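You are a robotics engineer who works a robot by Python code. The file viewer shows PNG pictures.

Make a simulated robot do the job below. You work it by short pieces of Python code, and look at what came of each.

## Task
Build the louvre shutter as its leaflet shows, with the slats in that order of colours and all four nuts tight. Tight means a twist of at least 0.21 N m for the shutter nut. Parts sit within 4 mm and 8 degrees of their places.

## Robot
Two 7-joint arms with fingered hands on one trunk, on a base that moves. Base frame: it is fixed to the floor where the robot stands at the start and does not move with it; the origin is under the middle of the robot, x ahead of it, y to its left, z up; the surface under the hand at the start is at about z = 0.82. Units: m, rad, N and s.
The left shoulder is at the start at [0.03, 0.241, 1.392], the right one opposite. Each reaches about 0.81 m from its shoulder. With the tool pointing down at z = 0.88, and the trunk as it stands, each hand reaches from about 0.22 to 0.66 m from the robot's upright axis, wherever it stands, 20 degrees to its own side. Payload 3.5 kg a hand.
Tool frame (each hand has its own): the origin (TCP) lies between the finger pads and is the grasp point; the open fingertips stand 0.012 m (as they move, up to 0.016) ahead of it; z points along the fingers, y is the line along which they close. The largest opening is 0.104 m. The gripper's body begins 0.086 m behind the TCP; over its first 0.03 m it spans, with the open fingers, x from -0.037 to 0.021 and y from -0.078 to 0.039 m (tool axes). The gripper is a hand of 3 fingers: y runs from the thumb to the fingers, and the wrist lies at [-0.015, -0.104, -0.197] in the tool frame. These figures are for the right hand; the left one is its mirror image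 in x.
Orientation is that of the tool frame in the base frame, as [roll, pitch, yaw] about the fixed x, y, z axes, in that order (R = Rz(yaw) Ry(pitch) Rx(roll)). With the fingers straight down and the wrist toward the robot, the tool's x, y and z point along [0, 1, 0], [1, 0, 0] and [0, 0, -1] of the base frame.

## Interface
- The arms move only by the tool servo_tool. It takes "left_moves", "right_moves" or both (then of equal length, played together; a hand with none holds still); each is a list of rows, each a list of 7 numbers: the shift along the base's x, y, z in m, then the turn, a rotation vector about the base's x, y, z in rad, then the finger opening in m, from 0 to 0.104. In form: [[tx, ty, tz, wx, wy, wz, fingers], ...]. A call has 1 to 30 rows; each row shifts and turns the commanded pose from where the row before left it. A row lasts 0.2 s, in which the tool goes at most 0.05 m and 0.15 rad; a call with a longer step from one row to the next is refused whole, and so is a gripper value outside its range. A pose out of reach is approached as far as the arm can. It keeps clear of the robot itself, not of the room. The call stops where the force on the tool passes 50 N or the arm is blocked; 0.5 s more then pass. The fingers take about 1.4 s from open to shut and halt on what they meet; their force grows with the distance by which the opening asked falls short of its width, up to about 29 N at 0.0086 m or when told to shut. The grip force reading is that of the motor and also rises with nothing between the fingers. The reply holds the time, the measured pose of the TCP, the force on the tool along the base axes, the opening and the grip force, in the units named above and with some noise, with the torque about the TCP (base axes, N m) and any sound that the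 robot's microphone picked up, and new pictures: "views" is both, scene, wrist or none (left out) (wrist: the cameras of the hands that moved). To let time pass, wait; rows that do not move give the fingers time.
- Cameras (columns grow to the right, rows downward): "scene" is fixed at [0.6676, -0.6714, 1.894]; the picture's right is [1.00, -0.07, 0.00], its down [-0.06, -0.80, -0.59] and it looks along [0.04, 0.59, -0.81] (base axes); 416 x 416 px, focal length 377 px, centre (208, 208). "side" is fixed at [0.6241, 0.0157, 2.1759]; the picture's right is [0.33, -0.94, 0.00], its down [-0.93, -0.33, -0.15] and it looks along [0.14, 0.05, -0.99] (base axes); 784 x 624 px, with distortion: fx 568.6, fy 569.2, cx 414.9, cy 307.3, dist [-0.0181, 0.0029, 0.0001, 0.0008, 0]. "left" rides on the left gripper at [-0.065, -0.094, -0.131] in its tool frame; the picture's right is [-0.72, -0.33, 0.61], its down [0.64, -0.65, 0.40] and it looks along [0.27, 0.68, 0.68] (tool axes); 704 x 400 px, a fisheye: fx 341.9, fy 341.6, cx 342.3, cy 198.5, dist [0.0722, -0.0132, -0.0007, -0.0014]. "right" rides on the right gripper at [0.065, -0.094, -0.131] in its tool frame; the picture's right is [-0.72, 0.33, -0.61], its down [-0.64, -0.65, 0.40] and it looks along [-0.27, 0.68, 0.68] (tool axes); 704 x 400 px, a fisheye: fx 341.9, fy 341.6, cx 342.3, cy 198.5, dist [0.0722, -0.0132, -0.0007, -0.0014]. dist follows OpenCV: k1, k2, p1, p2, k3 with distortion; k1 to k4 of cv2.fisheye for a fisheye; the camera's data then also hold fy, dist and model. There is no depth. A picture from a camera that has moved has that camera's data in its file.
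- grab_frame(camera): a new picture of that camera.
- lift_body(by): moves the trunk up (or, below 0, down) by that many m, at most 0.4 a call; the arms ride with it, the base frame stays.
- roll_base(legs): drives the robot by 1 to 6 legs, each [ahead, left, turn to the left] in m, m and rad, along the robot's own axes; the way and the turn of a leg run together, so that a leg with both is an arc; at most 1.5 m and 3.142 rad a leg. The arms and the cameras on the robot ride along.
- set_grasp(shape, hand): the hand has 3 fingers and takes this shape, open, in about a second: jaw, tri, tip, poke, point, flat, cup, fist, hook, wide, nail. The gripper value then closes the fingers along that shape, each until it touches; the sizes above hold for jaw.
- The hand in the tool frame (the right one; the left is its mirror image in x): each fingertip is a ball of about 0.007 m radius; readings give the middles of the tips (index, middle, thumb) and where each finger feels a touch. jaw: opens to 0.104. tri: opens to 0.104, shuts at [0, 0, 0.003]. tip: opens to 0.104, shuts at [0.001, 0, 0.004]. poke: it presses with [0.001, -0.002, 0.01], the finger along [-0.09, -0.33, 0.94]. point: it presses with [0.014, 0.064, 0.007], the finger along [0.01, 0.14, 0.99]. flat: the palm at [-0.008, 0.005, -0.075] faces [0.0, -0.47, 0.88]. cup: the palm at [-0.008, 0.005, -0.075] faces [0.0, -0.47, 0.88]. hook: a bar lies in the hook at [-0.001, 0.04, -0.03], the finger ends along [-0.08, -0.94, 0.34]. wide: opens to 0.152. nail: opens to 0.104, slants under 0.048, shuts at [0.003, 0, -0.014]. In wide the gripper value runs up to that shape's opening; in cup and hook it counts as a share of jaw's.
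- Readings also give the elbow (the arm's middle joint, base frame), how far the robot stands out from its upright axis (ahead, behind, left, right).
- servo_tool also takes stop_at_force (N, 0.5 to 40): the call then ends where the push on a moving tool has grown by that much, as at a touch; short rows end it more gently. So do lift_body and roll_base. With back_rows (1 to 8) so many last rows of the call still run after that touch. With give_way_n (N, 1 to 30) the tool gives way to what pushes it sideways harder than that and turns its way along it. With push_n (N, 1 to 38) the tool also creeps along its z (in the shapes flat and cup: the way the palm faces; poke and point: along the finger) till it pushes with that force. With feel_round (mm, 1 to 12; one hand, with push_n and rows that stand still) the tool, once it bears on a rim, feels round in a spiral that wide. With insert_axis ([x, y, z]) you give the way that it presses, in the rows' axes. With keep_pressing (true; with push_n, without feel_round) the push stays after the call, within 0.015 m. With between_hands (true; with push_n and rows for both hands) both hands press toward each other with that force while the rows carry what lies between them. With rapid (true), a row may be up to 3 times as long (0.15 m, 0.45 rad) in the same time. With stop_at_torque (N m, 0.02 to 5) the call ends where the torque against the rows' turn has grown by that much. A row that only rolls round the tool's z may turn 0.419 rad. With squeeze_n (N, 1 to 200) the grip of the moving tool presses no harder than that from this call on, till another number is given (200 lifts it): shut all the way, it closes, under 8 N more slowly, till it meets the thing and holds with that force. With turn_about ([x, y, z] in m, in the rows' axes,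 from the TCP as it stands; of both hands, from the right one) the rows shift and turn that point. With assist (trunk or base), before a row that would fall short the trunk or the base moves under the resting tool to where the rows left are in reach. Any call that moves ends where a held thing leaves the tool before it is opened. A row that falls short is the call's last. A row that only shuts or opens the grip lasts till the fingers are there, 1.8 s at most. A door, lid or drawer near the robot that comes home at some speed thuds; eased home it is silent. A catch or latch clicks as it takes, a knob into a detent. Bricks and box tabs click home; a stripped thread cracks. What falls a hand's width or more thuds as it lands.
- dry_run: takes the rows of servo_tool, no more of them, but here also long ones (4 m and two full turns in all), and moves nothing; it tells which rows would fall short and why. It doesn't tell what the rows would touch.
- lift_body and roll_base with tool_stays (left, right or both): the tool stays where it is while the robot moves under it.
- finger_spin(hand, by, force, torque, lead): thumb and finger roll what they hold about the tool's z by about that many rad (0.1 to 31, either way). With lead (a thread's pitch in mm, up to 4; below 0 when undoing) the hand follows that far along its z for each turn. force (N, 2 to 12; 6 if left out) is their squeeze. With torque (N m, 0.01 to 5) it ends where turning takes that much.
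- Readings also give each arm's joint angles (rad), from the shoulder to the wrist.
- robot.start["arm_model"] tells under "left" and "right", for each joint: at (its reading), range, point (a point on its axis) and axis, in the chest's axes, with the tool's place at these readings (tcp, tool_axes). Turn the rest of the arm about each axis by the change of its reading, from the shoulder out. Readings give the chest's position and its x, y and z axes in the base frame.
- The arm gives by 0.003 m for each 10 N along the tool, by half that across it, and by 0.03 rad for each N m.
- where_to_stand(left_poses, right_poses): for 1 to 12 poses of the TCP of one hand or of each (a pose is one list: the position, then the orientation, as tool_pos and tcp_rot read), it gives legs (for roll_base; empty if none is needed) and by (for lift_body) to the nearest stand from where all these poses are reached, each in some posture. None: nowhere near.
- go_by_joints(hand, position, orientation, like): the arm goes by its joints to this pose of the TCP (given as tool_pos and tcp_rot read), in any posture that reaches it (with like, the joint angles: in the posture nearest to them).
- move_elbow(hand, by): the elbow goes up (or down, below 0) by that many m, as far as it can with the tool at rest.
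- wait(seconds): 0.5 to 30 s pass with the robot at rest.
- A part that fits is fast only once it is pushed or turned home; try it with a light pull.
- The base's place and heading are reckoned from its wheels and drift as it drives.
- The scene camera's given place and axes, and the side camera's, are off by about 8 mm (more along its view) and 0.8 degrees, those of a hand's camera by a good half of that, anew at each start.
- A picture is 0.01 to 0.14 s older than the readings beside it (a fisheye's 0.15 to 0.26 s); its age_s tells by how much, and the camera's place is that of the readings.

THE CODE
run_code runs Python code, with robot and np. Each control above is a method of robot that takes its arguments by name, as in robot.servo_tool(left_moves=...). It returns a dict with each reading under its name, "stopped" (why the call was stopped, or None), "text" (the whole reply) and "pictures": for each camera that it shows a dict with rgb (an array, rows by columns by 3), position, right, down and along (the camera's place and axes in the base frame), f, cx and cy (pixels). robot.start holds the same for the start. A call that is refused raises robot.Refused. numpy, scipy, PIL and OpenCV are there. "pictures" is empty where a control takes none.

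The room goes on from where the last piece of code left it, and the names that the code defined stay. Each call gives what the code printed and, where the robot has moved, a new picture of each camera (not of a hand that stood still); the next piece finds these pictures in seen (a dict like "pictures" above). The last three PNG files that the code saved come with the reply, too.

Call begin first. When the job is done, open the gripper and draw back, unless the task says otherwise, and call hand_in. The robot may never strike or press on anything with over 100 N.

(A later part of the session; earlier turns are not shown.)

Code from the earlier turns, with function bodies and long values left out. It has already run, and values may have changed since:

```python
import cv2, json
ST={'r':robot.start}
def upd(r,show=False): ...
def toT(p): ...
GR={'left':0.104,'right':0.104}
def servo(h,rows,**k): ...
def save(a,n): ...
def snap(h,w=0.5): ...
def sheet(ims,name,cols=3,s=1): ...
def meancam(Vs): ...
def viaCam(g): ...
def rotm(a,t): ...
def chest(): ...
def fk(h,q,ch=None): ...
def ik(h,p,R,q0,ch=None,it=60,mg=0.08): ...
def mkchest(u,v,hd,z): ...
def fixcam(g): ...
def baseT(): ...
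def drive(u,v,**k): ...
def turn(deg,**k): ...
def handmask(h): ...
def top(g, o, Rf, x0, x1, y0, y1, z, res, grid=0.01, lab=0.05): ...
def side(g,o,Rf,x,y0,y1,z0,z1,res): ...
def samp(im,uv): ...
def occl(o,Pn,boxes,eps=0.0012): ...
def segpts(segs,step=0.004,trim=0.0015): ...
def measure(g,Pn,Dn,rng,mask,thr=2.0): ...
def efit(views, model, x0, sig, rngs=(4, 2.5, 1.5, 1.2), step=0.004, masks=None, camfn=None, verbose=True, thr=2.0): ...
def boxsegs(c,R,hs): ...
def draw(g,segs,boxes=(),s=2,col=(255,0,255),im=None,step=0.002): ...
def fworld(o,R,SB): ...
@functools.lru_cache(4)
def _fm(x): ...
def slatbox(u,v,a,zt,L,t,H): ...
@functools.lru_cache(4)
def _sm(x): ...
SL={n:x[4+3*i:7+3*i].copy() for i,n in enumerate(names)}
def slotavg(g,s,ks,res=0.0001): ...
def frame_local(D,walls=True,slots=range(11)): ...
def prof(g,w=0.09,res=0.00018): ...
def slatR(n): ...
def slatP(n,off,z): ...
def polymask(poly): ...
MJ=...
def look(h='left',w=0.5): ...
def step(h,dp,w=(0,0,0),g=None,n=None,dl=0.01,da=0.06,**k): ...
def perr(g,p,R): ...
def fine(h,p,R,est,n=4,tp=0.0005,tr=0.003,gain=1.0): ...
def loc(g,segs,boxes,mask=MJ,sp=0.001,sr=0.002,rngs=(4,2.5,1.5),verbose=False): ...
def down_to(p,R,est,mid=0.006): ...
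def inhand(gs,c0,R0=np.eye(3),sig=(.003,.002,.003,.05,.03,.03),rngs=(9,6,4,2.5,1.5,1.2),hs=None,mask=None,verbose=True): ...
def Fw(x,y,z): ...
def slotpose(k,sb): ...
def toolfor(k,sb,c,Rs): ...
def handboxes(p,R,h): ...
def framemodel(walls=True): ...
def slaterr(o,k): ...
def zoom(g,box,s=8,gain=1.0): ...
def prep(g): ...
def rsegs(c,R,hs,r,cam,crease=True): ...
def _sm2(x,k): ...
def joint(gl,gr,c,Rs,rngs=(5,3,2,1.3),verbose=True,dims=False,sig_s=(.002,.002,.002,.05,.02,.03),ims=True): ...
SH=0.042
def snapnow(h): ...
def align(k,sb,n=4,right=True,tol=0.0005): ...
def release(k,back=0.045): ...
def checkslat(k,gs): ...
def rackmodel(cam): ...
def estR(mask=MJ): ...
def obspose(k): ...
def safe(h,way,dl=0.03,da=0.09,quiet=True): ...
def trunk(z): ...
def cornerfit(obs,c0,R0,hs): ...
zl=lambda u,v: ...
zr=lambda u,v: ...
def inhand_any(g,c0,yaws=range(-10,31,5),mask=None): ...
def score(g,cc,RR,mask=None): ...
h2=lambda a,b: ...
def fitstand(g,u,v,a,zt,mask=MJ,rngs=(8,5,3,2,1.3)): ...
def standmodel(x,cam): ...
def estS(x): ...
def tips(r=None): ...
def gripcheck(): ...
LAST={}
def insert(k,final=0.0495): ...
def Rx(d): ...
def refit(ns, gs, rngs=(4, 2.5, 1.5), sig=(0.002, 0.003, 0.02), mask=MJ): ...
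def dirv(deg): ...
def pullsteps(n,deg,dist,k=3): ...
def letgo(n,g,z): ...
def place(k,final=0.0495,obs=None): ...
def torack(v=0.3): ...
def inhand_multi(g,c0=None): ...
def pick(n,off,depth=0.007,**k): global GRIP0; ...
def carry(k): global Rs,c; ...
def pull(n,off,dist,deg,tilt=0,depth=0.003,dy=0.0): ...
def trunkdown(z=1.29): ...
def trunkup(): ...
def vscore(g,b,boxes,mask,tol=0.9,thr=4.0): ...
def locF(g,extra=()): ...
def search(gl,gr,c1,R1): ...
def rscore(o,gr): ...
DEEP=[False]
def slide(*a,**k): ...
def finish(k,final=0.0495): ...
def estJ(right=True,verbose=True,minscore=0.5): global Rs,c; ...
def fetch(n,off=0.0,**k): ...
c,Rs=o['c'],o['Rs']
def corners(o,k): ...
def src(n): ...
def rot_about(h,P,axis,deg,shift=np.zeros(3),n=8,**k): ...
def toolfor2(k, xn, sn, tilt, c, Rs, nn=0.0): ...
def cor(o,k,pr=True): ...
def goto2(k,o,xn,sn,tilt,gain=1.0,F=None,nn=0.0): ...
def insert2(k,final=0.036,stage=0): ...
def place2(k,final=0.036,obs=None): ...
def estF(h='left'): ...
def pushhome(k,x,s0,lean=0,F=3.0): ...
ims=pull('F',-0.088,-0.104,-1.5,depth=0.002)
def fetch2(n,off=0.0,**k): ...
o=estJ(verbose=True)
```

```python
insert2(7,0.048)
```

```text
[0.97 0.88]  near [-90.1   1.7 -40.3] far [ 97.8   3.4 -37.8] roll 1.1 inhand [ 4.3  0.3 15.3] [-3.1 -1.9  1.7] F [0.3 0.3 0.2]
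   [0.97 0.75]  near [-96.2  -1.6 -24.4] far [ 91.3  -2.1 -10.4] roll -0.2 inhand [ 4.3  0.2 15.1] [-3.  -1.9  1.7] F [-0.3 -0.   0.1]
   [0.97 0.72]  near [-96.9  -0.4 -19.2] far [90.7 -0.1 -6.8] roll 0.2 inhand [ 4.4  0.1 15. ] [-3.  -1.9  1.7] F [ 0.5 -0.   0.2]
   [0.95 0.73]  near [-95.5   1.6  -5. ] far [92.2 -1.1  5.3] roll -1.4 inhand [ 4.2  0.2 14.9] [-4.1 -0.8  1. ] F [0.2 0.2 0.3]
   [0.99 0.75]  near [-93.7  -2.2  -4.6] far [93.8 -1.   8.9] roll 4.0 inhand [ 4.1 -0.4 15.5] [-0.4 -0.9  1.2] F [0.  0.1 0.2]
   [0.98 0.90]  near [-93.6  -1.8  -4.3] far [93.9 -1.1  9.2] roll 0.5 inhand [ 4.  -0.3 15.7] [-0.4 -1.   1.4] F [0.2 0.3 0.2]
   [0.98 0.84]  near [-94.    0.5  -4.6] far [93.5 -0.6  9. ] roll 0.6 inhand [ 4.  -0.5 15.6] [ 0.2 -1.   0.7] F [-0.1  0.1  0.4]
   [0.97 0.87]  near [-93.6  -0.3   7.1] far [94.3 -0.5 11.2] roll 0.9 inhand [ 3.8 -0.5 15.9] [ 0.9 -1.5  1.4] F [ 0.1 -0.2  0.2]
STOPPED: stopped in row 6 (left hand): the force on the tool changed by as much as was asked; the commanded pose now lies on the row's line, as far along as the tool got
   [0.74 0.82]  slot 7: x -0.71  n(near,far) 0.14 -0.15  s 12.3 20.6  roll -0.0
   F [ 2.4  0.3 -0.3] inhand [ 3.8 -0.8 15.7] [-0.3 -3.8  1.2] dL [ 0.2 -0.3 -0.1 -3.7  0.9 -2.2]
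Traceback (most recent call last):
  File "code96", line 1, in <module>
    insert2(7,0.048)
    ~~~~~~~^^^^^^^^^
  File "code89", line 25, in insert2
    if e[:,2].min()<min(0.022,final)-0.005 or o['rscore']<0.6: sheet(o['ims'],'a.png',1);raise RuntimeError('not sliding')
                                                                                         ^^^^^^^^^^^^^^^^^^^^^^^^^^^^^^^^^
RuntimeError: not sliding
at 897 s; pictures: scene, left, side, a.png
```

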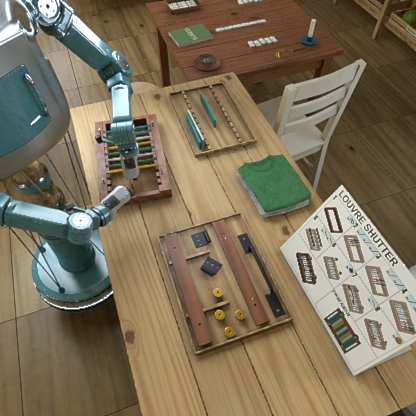

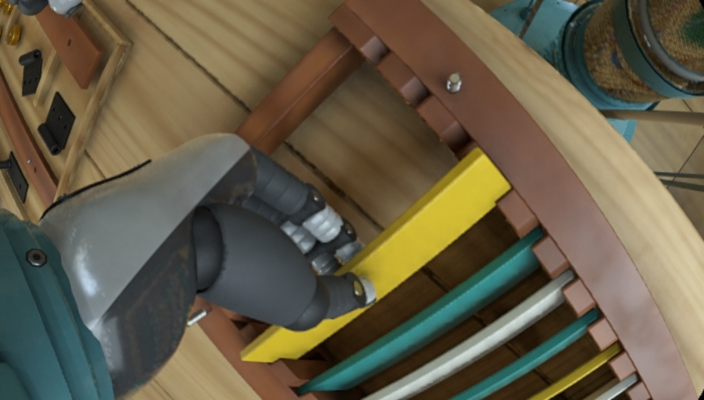

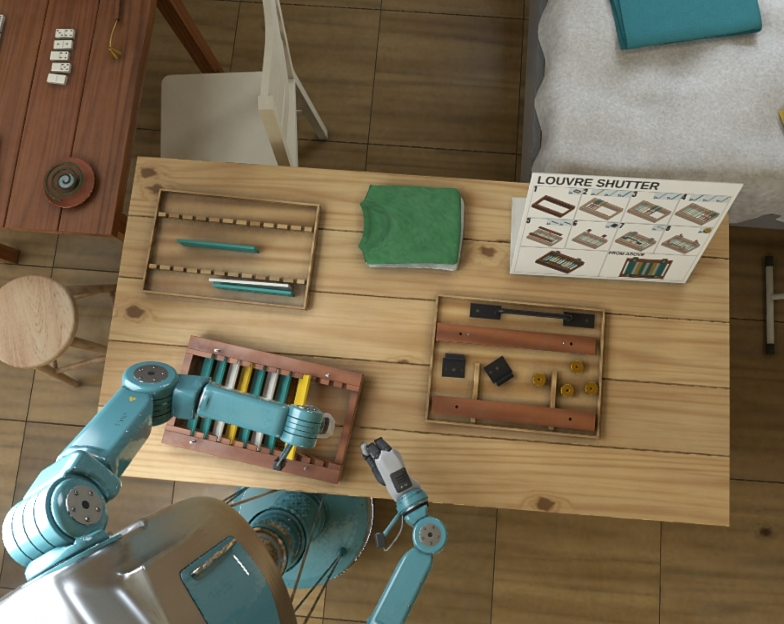

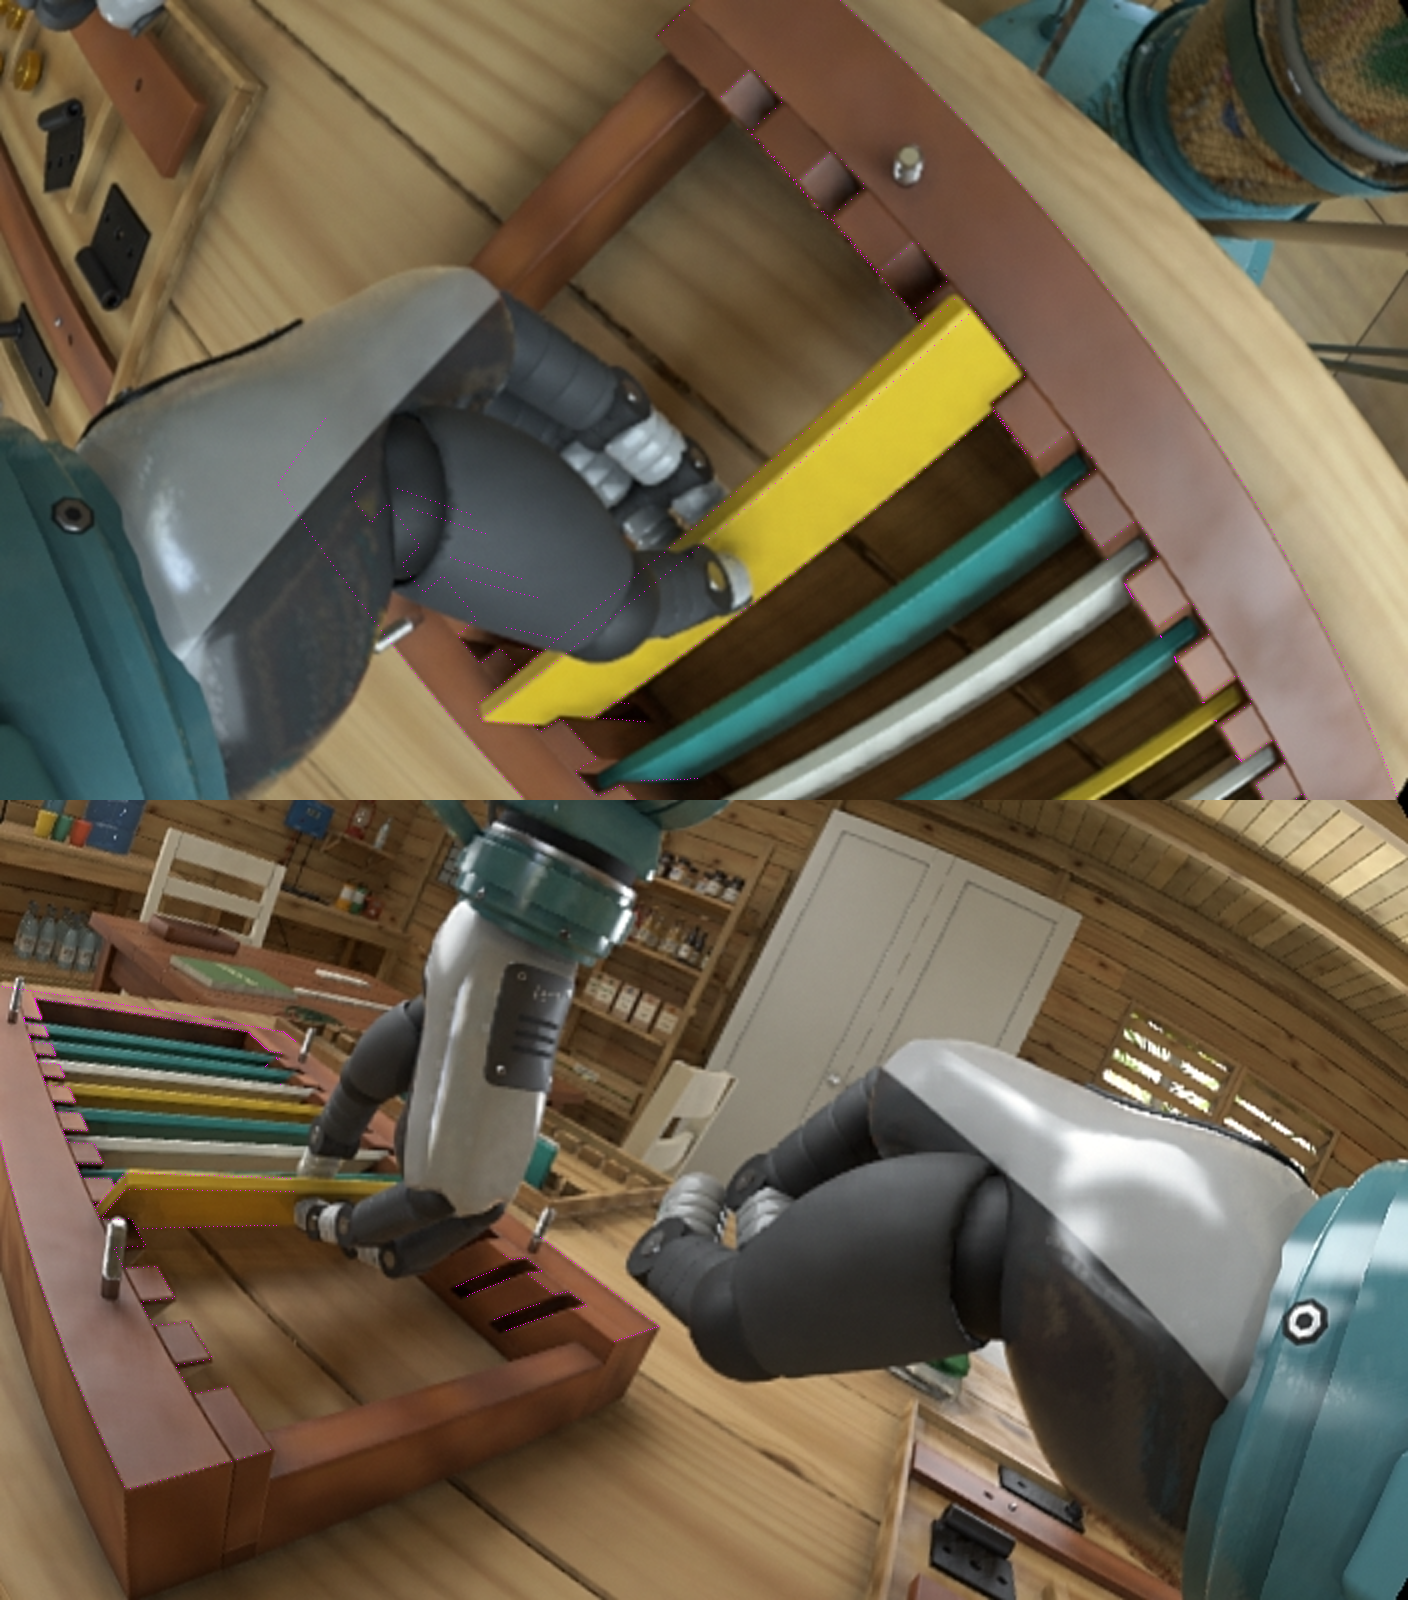

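```python
o=LAST['o'];e=cor(o,7)
DEEP[0]=True
o,e=goto2(7,o,-0.0936,0.0205,0.0,F=4)
DEEP[0]=False
sheet(o['ims'],'a.png',1,0.6)
```

```text
near [-94.6   0.2  12.1] far [93.2 -0.2 20.8] roll -0.0 inhand [ 3.8 -0.8 15.7] [-0.3 -3.8  1.2] F [ 2.4  0.3 -0.3]
   [0.82 0.91]  near [-93.2  -0.5  23. ] far [94.6 -0.4 15.5] roll 0.7 inhand [ 4.6 -1.1 15.3] [ 0.4 -1.6  1.5] F [0.2 0.2 0.3]
at 898 s; pictures: scene, side, a.png
```

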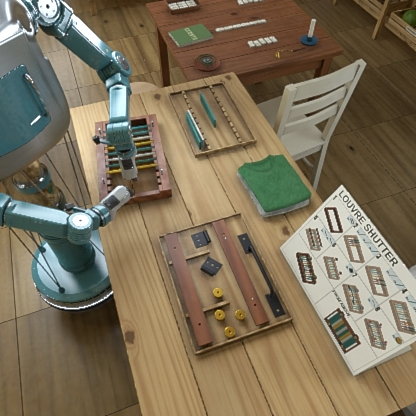

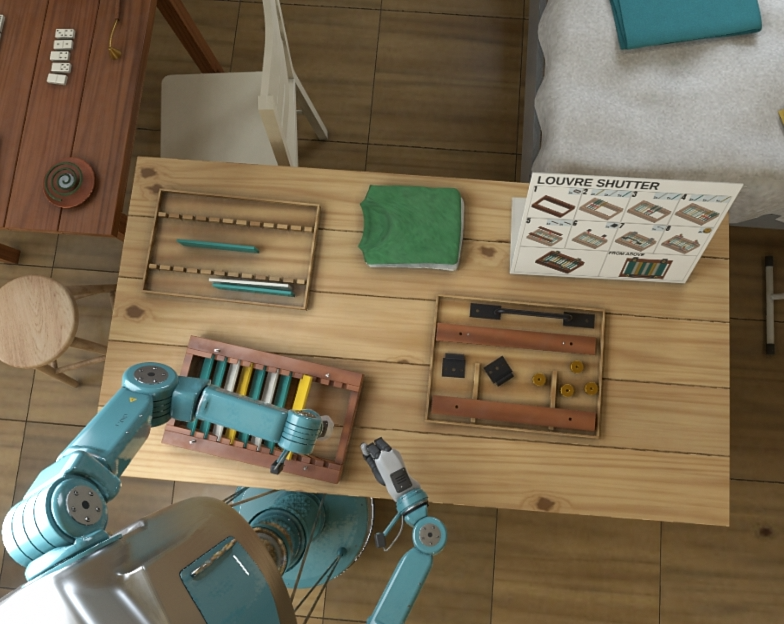

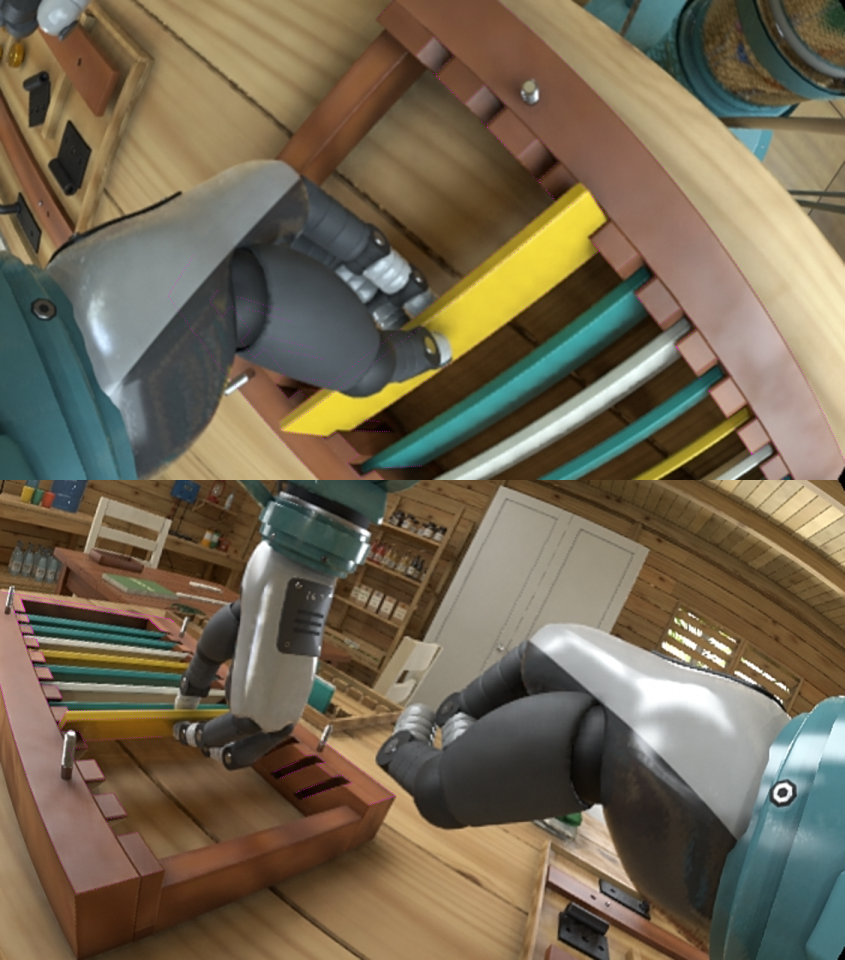

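```python
def deep(k,o,final,ds=0.009):
    M,Rk=slotpose(k,SH/2);d=Rk[:,2]
    for i in range(9):
        e=cor(o,k,False);s=e[:,2].mean();F=Rk.T@np.array(ST['r']['left_mean force'])
        if s>final-0.002: break
        dp,w=perr(o,*toolfor(k,s,c,Rs));dpl=Rk.T@dp;wl=Rk.T@w
        loaded=abs(F[0])>1.0
        good=o['score']>0.55 and o['rscore']>0.55
        if not good: dpl*=0;wl*=0
        dpl[0]=(np.clip(F[0]*0.0004,-0.001,0.001) if loaded else dpl[0]*0.7+0.0002);dpl[1]=dpl[1]*0.6+np.clip(F[1]*0.0002,-0.0005,0.0005)*(abs(F[1])>1)
        wl*=np.array([0.5,0.3 if loaded else 0.8,0.5]);dpl[2]=min(ds,final-s)*(0.3 if loaded else 1)
        r=step('left',Rk@dpl,Rk@wl,dl=0.002,da=0.02,stop_at_force=3.5)
        DEEP[0]=True
        try:o=estJ(verbose=False)
        finally: DEEP[0]=False
        e=cor(o,k)
        if abs(e[0,2]-e[1,2])>0.012: sheet(o['ims'],'a.png',1);raise RuntimeError('askew')
    return o,e
o,e=deep(7,o,0.048)
if e[:,2].min()>0.03:
    release(7);ims=checkslat(7,[look(),look('right')]);sheet(ims,'a.png',1,0.6)
```

```text
[0.90 0.80]  near [-93.8  -1.1  27.2] far [94.2 -0.9 29.5] roll 1.6 inhand [ 4.3 -1.4 15.4] [ 1.9 -2.5  1.1] F [-0.1  0.2  0.2]
   [0.83 0.77]  near [-93.2  -0.8  38.7] far [94.8  0.  38.5] roll 0.9 inhand [ 4.3 -1.  15.8] [ 1.7 -2.5  1.2] F [-0.6 -0.2  0. ]
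   [0.78 0.85]  near [-94.1  -0.6  46.9] far [93.9  0.4 46.8] roll 0.4 inhand [ 4.3 -1.1 15.8] [ 1.9 -2.4  1.3] F [-0.3  0.3  0.2]
  slat 7 depth 46.6 tilt -0.41 deg x -0.0
at 910 s; pictures: scene, left, side, a.png
```

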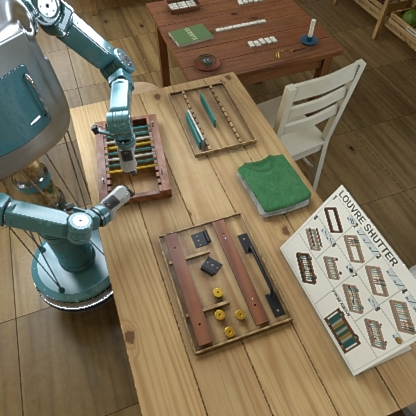

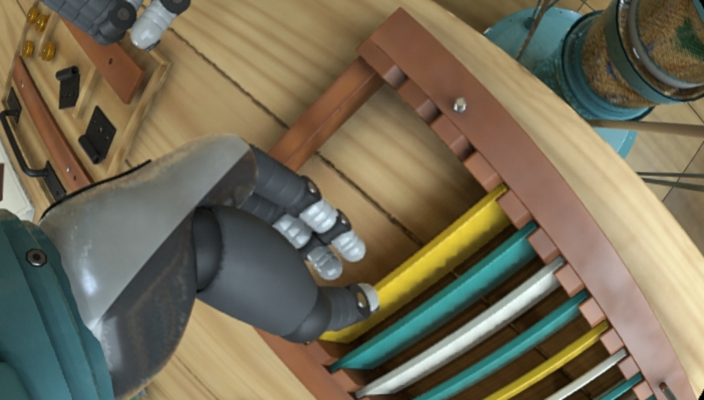

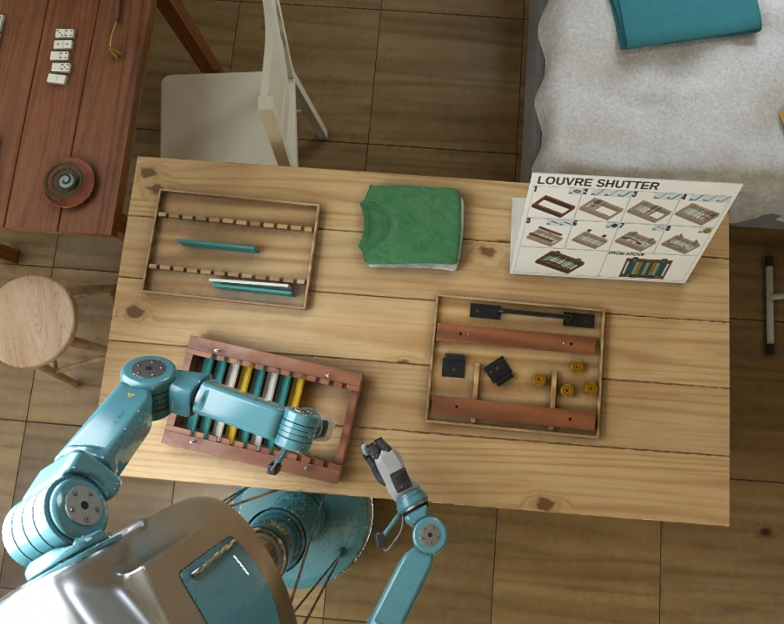

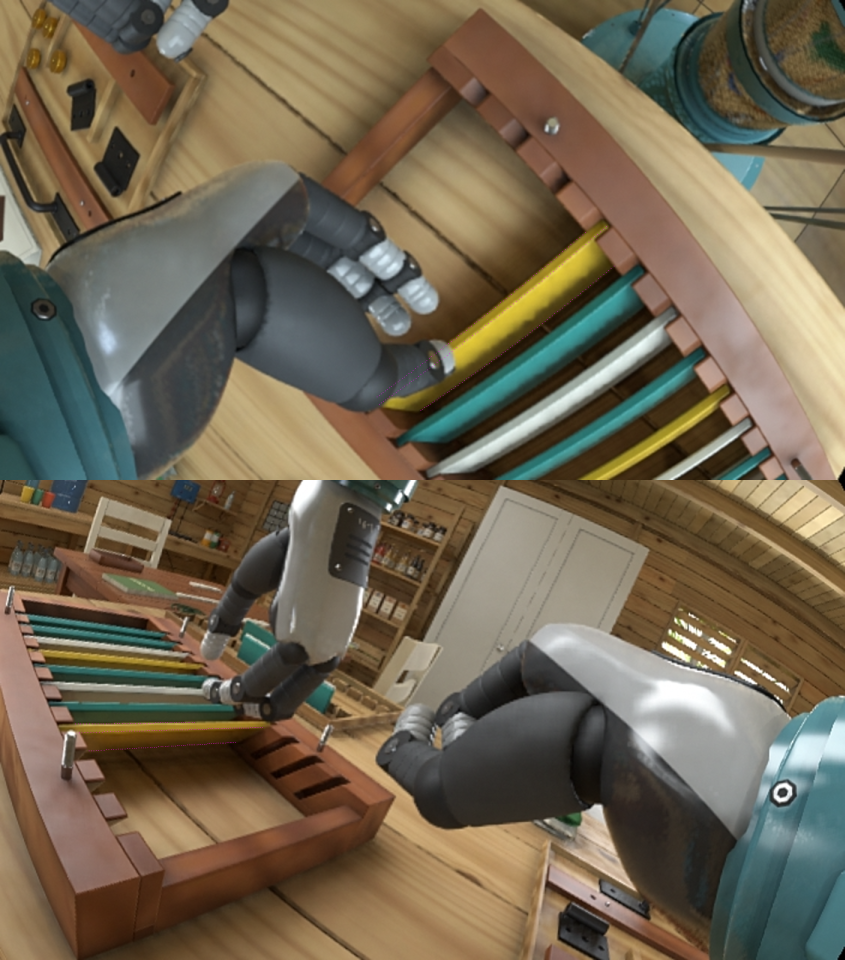

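```python
step('left',[0,0,0.02],dl=0.02)
torack(0.2)
upd(robot.set_grasp(shape='point',hand='left'));upd(robot.wait(seconds=0.5))
print(ST['r']['left_fingertips'],ST['r']['left_gripper_width'],GR)
ft=np.array(ST['r']['left_fingertips'][0])
R=slatR('I');P=slatP('I',-0.094-0.015,0.90)
safe('left',[(P-R@ft+[0,0,0.02],R),(P-R@ft,R)])
g=look();S,B=rackmodel(g['position']);save(draw(g,S,B),'a.png')
```

```text
[[-0.0147, 0.0622, -0.0001], [0.0098, -0.0074, -0.0578], [-0.0165, 0.0307, -0.0278]] 0.0002 {'left': 0.014, 'right': 0.104}
at 921 s; pictures: scene, left, side, a.png
```

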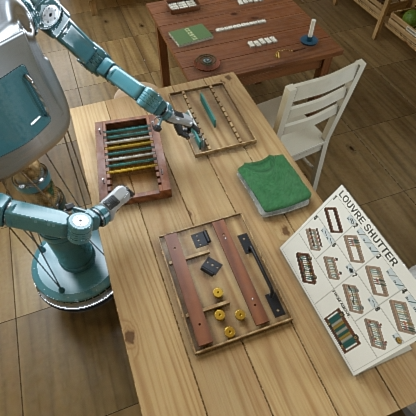

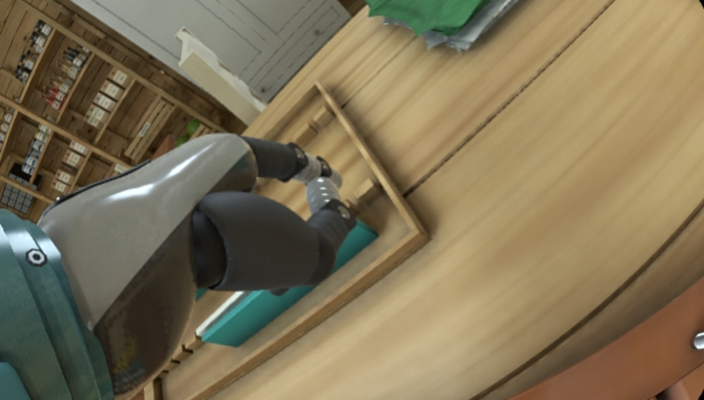

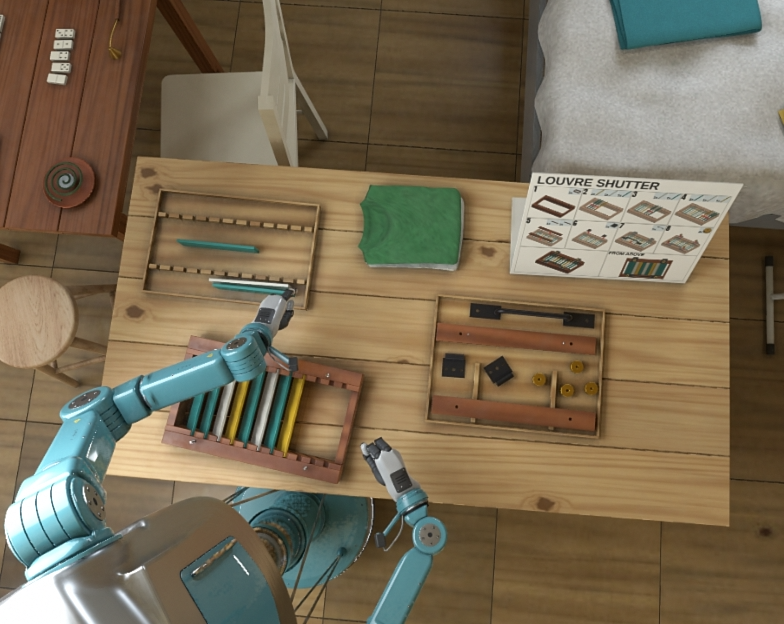

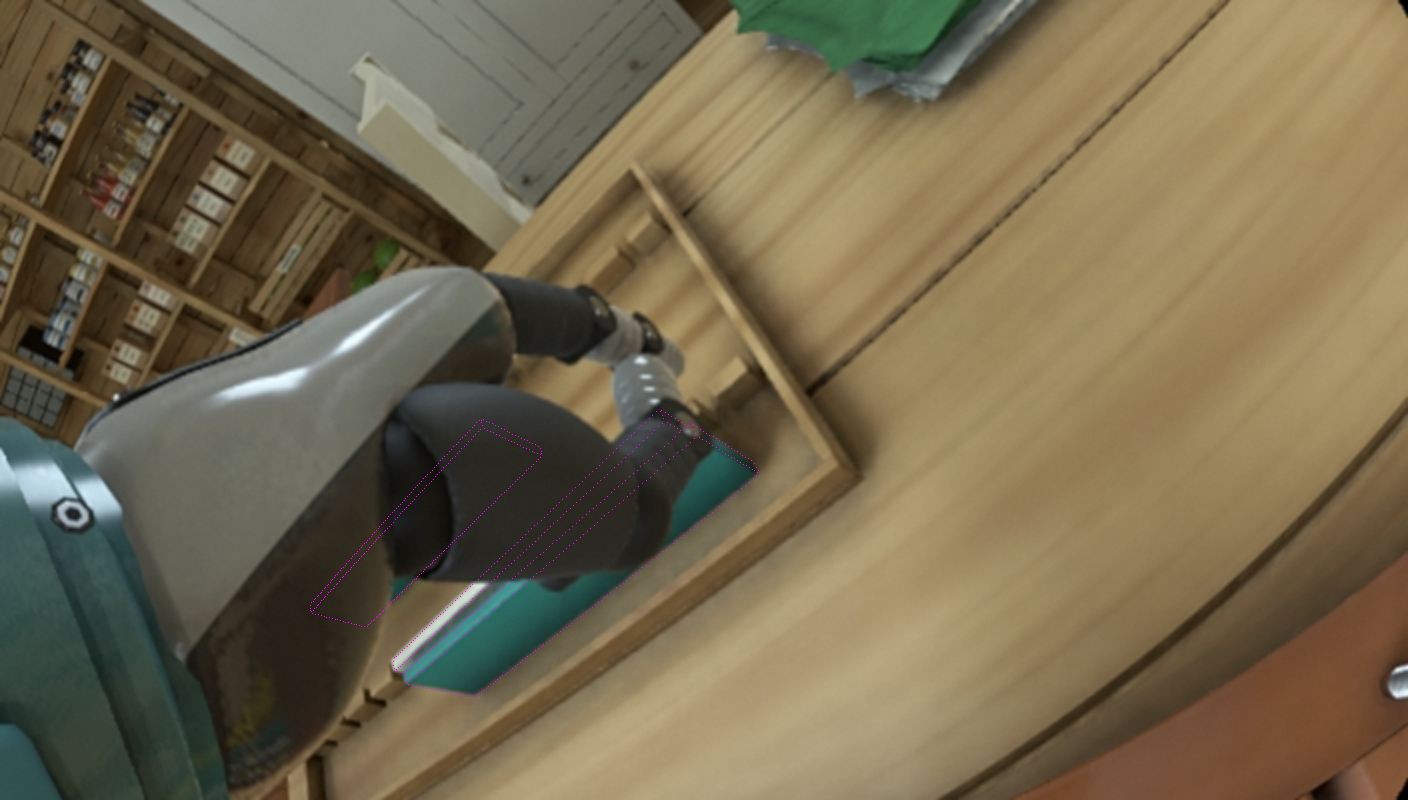

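```python
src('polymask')
def mk(poly):
    m=np.full((400,704),255,np.uint8);cv2.fillPoly(m,[(np.array(poly)/2).astype(np.int32)],0);m=cv2.erode(m,np.ones((5,5),np.uint8));return m
MP=mk([(0,410),(80,440),(120,395),(300,315),(440,260),(490,268),(600,285),(690,345),(715,440),(675,540),(580,595),(400,590),(390,650),(330,750),(220,800),(0,800)])
print(MJ.dtype,MJ.max(),MJ.shape)
ft=np.array(ST['r']['left_fingertips'][0]);print(ft)
estP=lambda:estR(MP)
P=slatP('I',-0.094-0.0125,0.880)
g=fine('left',P-R@ft,R,estP,n=2,tp=0.0008,tr=0.008)
P=slatP('I',-0.094-0.0125,0.857)
g=down_to(P-R@ft,R,estP)
S,B=rackmodel(g['position']);save(draw(g,S,B),'a.png')
```

```text
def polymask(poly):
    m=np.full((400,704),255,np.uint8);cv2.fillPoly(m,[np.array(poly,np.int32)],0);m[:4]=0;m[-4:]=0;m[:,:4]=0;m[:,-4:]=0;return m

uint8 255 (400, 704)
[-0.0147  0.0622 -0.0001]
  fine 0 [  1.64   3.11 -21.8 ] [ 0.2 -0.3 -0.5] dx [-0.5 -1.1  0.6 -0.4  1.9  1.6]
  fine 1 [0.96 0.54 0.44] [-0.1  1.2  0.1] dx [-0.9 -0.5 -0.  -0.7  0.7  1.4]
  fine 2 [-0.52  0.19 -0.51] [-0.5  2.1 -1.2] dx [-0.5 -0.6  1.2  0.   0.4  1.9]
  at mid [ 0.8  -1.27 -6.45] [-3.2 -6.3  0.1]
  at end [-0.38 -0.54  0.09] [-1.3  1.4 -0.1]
at 927 s; pictures: scene, left, side, a.png
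```

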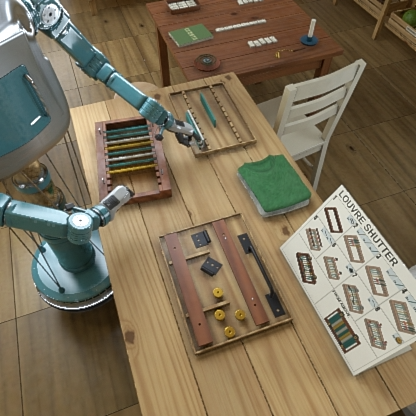

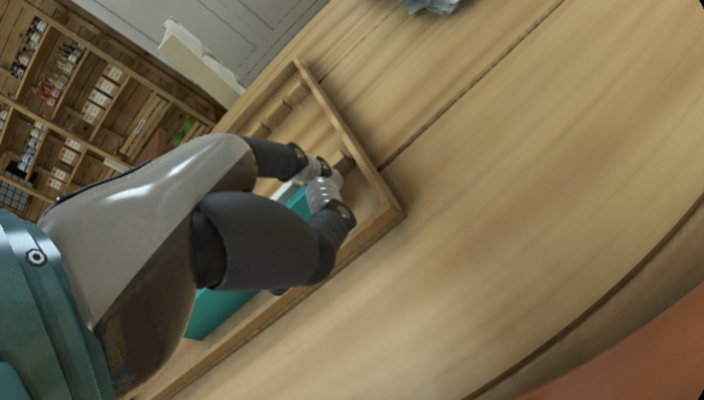

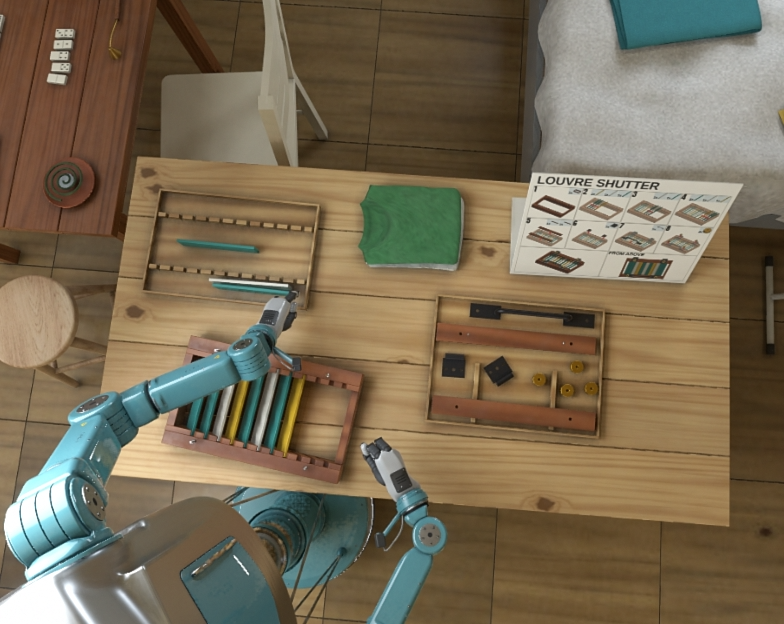

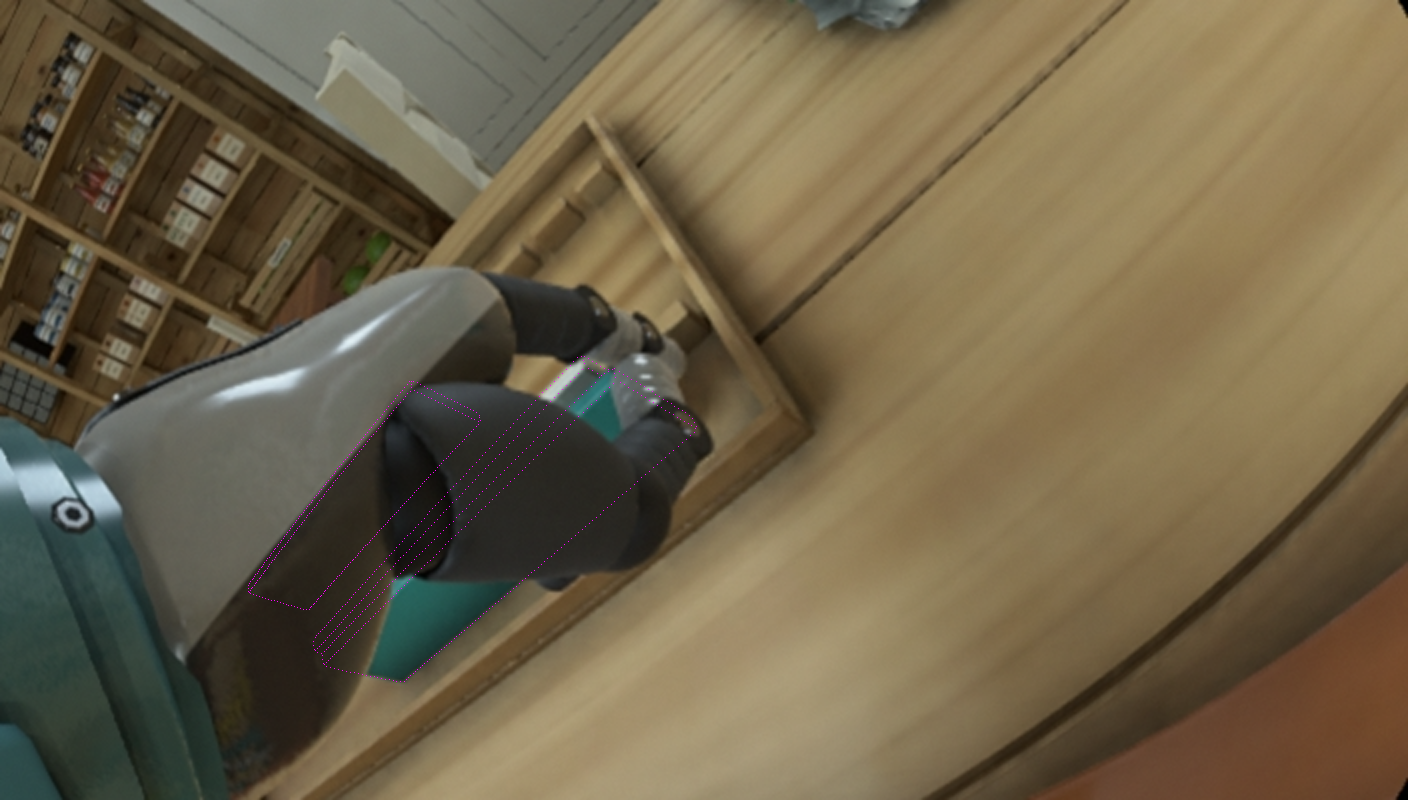

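```python
dv=slatR('I')[:,0];print(toT(dv))
r=step('left',dv*0.016,dl=0.002,stop_at_force=2.5);g=look();im1=g['rgb'];print(r['stopped'],toT(g['p']+g['R']@ft))
r=step('left',dv*0.016,dl=0.002,stop_at_force=2.5);g=look();im2=g['rgb'];print(r['stopped'],toT(g['p']+g['R']@ft))
step('left',-dv*0.004,dl=0.002);step('left',[0,0,0.025],dl=0.005);step('left',[0,0,0.04],dl=0.02)
SL['I'][:2]+=toT(dv)[:2]*0.0265
upd(robot.set_grasp(shape='tip',hand='left'));servo('left',[[0,0,0,0,0,0,0.014]])
safe('left',[(slatP('I',0.03,0.93),slatR('I'))])
g=look();ims=refit(['H','I'],[g],rngs=(7,4,2.5,1.5));save(ims[0],'a.png')
```

```text
[0.0404 0.9992 0.    ]
None [0.8128 0.1694 0.8555]
None [0.8149 0.1856 0.8562]
move left err 0.0043 0.005 left T [0.8187 0.3199 0.9316] rpy [3.141 0.003 1.788] F [ 0.2 -0.1  0.8] w 0.0124 ff 0.0 q [-0.632, 0.771, 0.403, 1.789, 0.304, -0.962, 1.066]
efit n 307 med px 0.12 inl 0.98
   H [830.2 268.7] -0.86 moved [0.7 0.8]
   I [818.2 287.9] -2.1 moved [1.7 1.8]
at 940 s; pictures: scene, left, side, a.png
```

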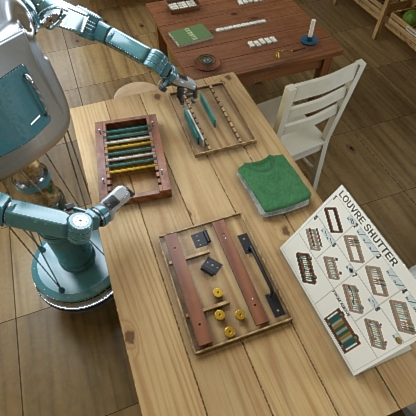

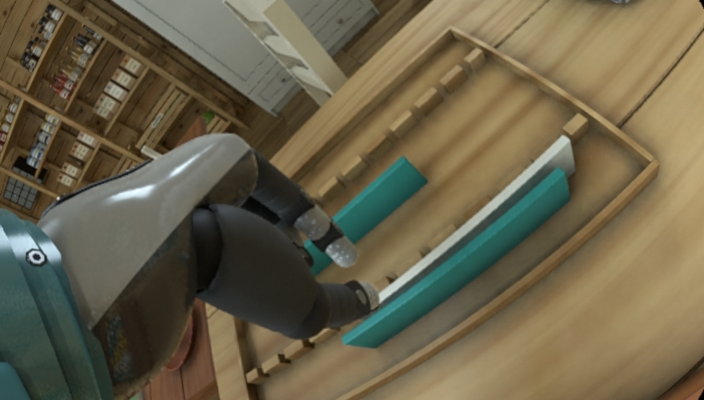

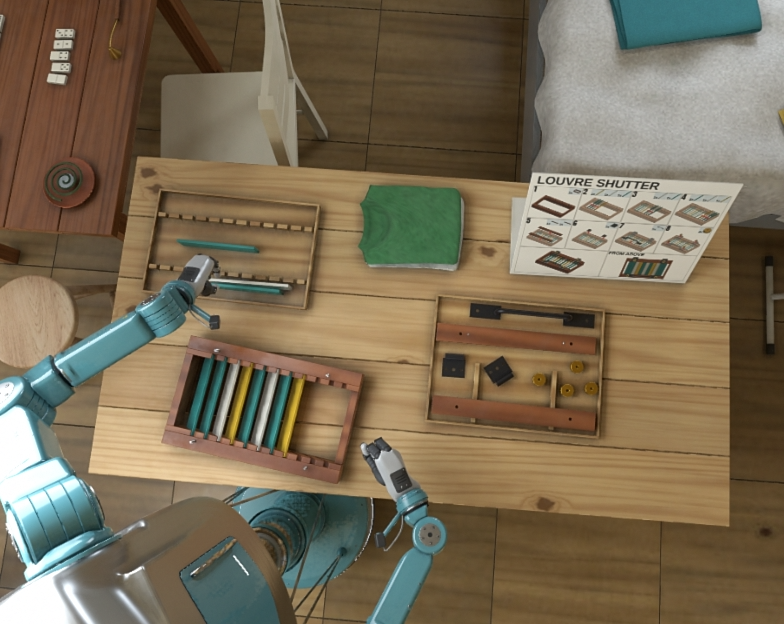

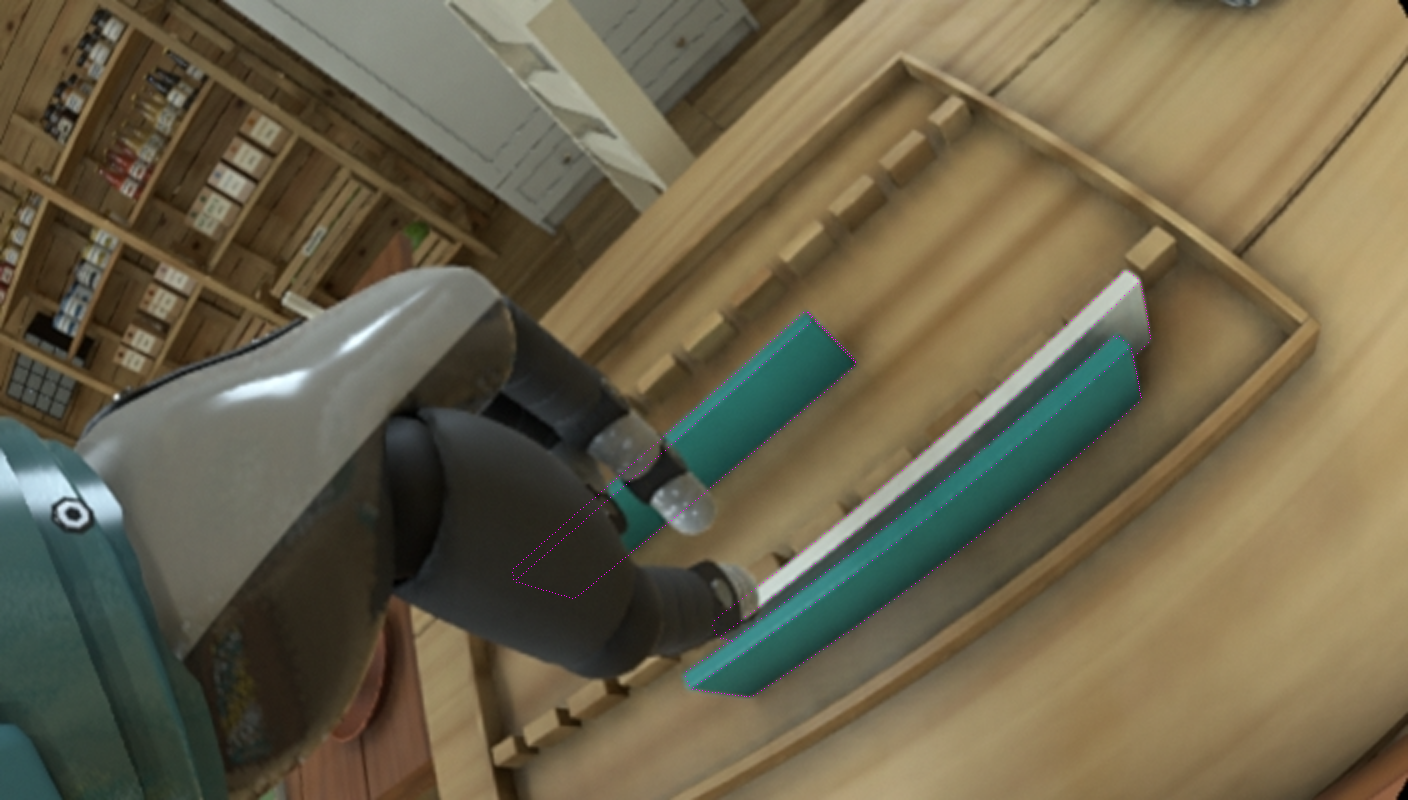

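```python
ims=pull('I',0.0875,0.105,-1.2,depth=0.002)
save(cv2.resize(ims[0],None,fx=0.7,fy=0.7,interpolation=cv2.INTER_AREA),'a.png')
```

```text
fine 0 [  0.28   1.38 -12.42] [-1.  -0.9 -3.5] dx [ 0.9 -0.4  1.  -1.2  1.5 -0.2]
  fine 1 [-0.07  0.05  0.1 ] [-0.6 -1.1  5.3] dx [-0.4  0.   1.  -0.1  0.9  0.3]
  at mid [ 1.15  1.03 -6.36] [ 1.4 -0.5 -3.3]
  at end [-0.11  0.47 -0.1 ] [ 1.7 -0.3 -3. ]
2.4 [[-0.0006, 0.0034, 0.0049], None, [-0.0007, -0.0029, 0.0039]]
efit n 347 med px 0.17 inl 0.95
   I [820.  322.1] -3.4 moved [ 1.  -0.8]
   z 0.8675 [[-0.0012, 0.0046, 0.0041], None, [0.0, -0.0024, 0.0032]]
efit n 352 med px 0.24 inl 0.85
   I [821.6 354.8] -1.82 moved [ 0.9 -2.3]
   z 0.8663 [[-0.0009, 0.0035, 0.0032], None, [0.0003, -0.003, 0.0044]]
efit n 307 med px 0.19 inl 0.89
   I [822.5 389.9] -1.57 moved [0.1 0.1]
   z 0.8655 [[-0.001, 0.0039, 0.0041], None, [-0.0011, -0.0028, 0.0036]]
efit n 451 med px 0.10 inl 0.98
   I [820.9 391. ] -1.63 moved [-1.6  1. ]
at 965 s; pictures: scene, left, side, a.png
```

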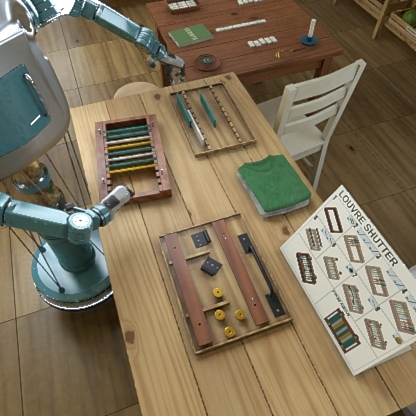

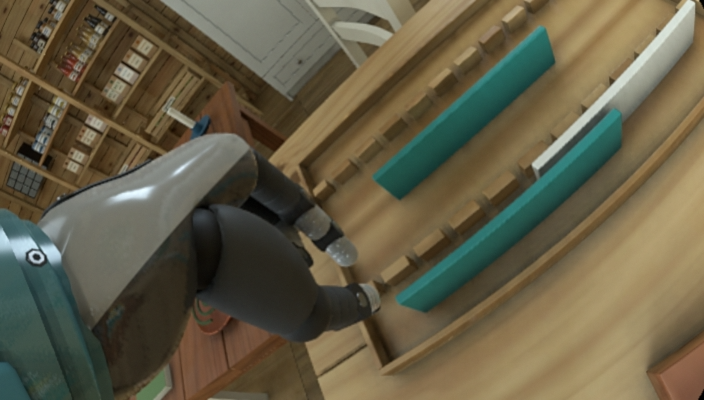

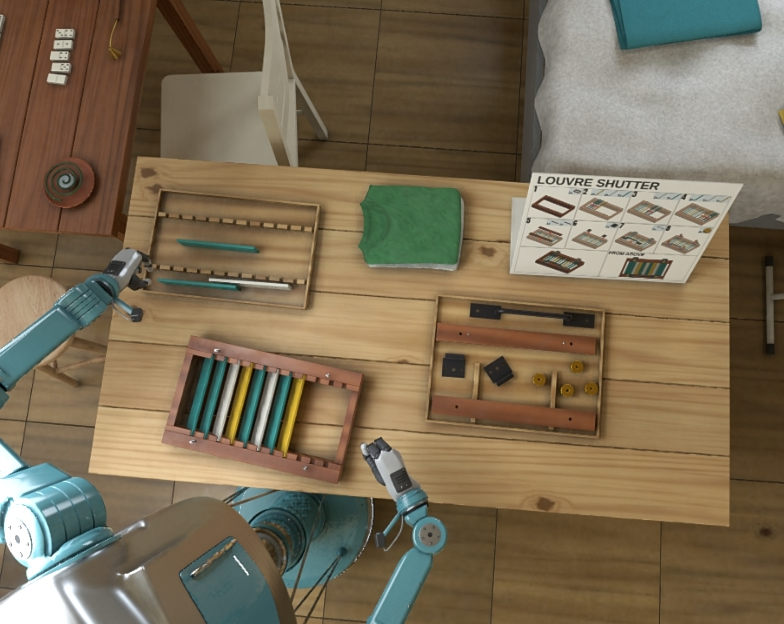

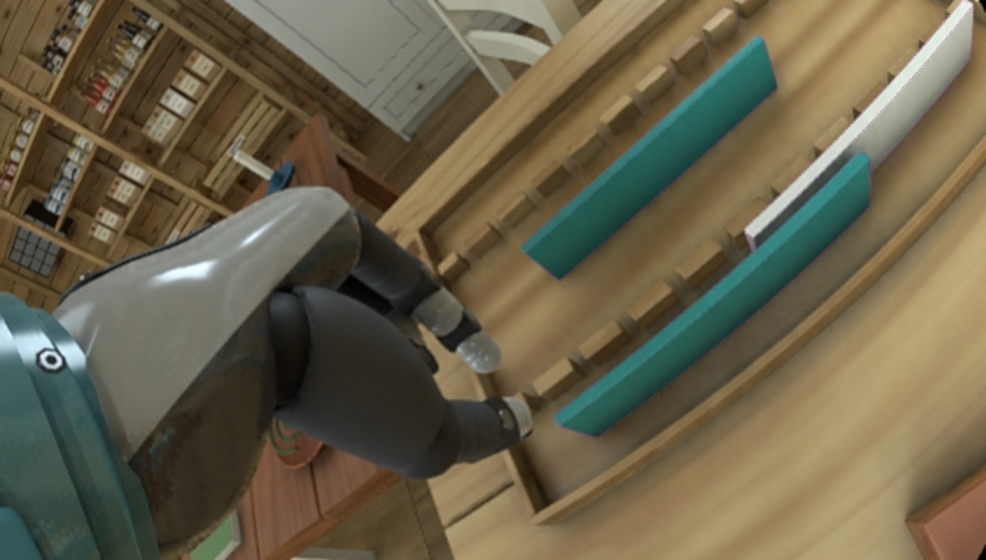

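```python
fetch2('H',0.0,depth=0.006,pre=3.0)
```

```text
efit n 264 med px 0.14 inl 0.98
   H [830.2 268. ] -0.86 moved [ 0.1 -0.7]
  fine 0 [-0.61 -0.09 -8.57] [-3.   0.6 -2.3] dx [ 1.  -0.7  1.6  1.6  1.9  1.4]
  fine 1 [0.11 0.4  0.76] [ 6.3 -2.8  6.3] dx [ 0.4 -0.2  0.4 -0.5  2.9  2.3]
  fine 2 [0.2  0.08 0.97] [-2.  -0.  -2.3] dx [0.2 0.  1.1 0.8 1.8 2.1]
  at mid [ 0.24  0.7  -6.21] [-0.9  0.4 -1.6]
  at end [ 0.27  0.44 -0.13] [-1.1  1.1 -1.5]
  grip ff 4.0 tips [[-5.4, 8.1], [11.2, 6.7], [0.3, -10.4]] yaw~-4.8
  picked score 0.86 [ 1.1 -1.7 14. ] [ 1.3 -2.5 -5.1] ff 5.0 tips [[-5.4, 8.1], [10.7, 7.1], [-1.1, -10.7]] yaw~-3.6
at 983 s; pictures: scene, left, side, b.png
```

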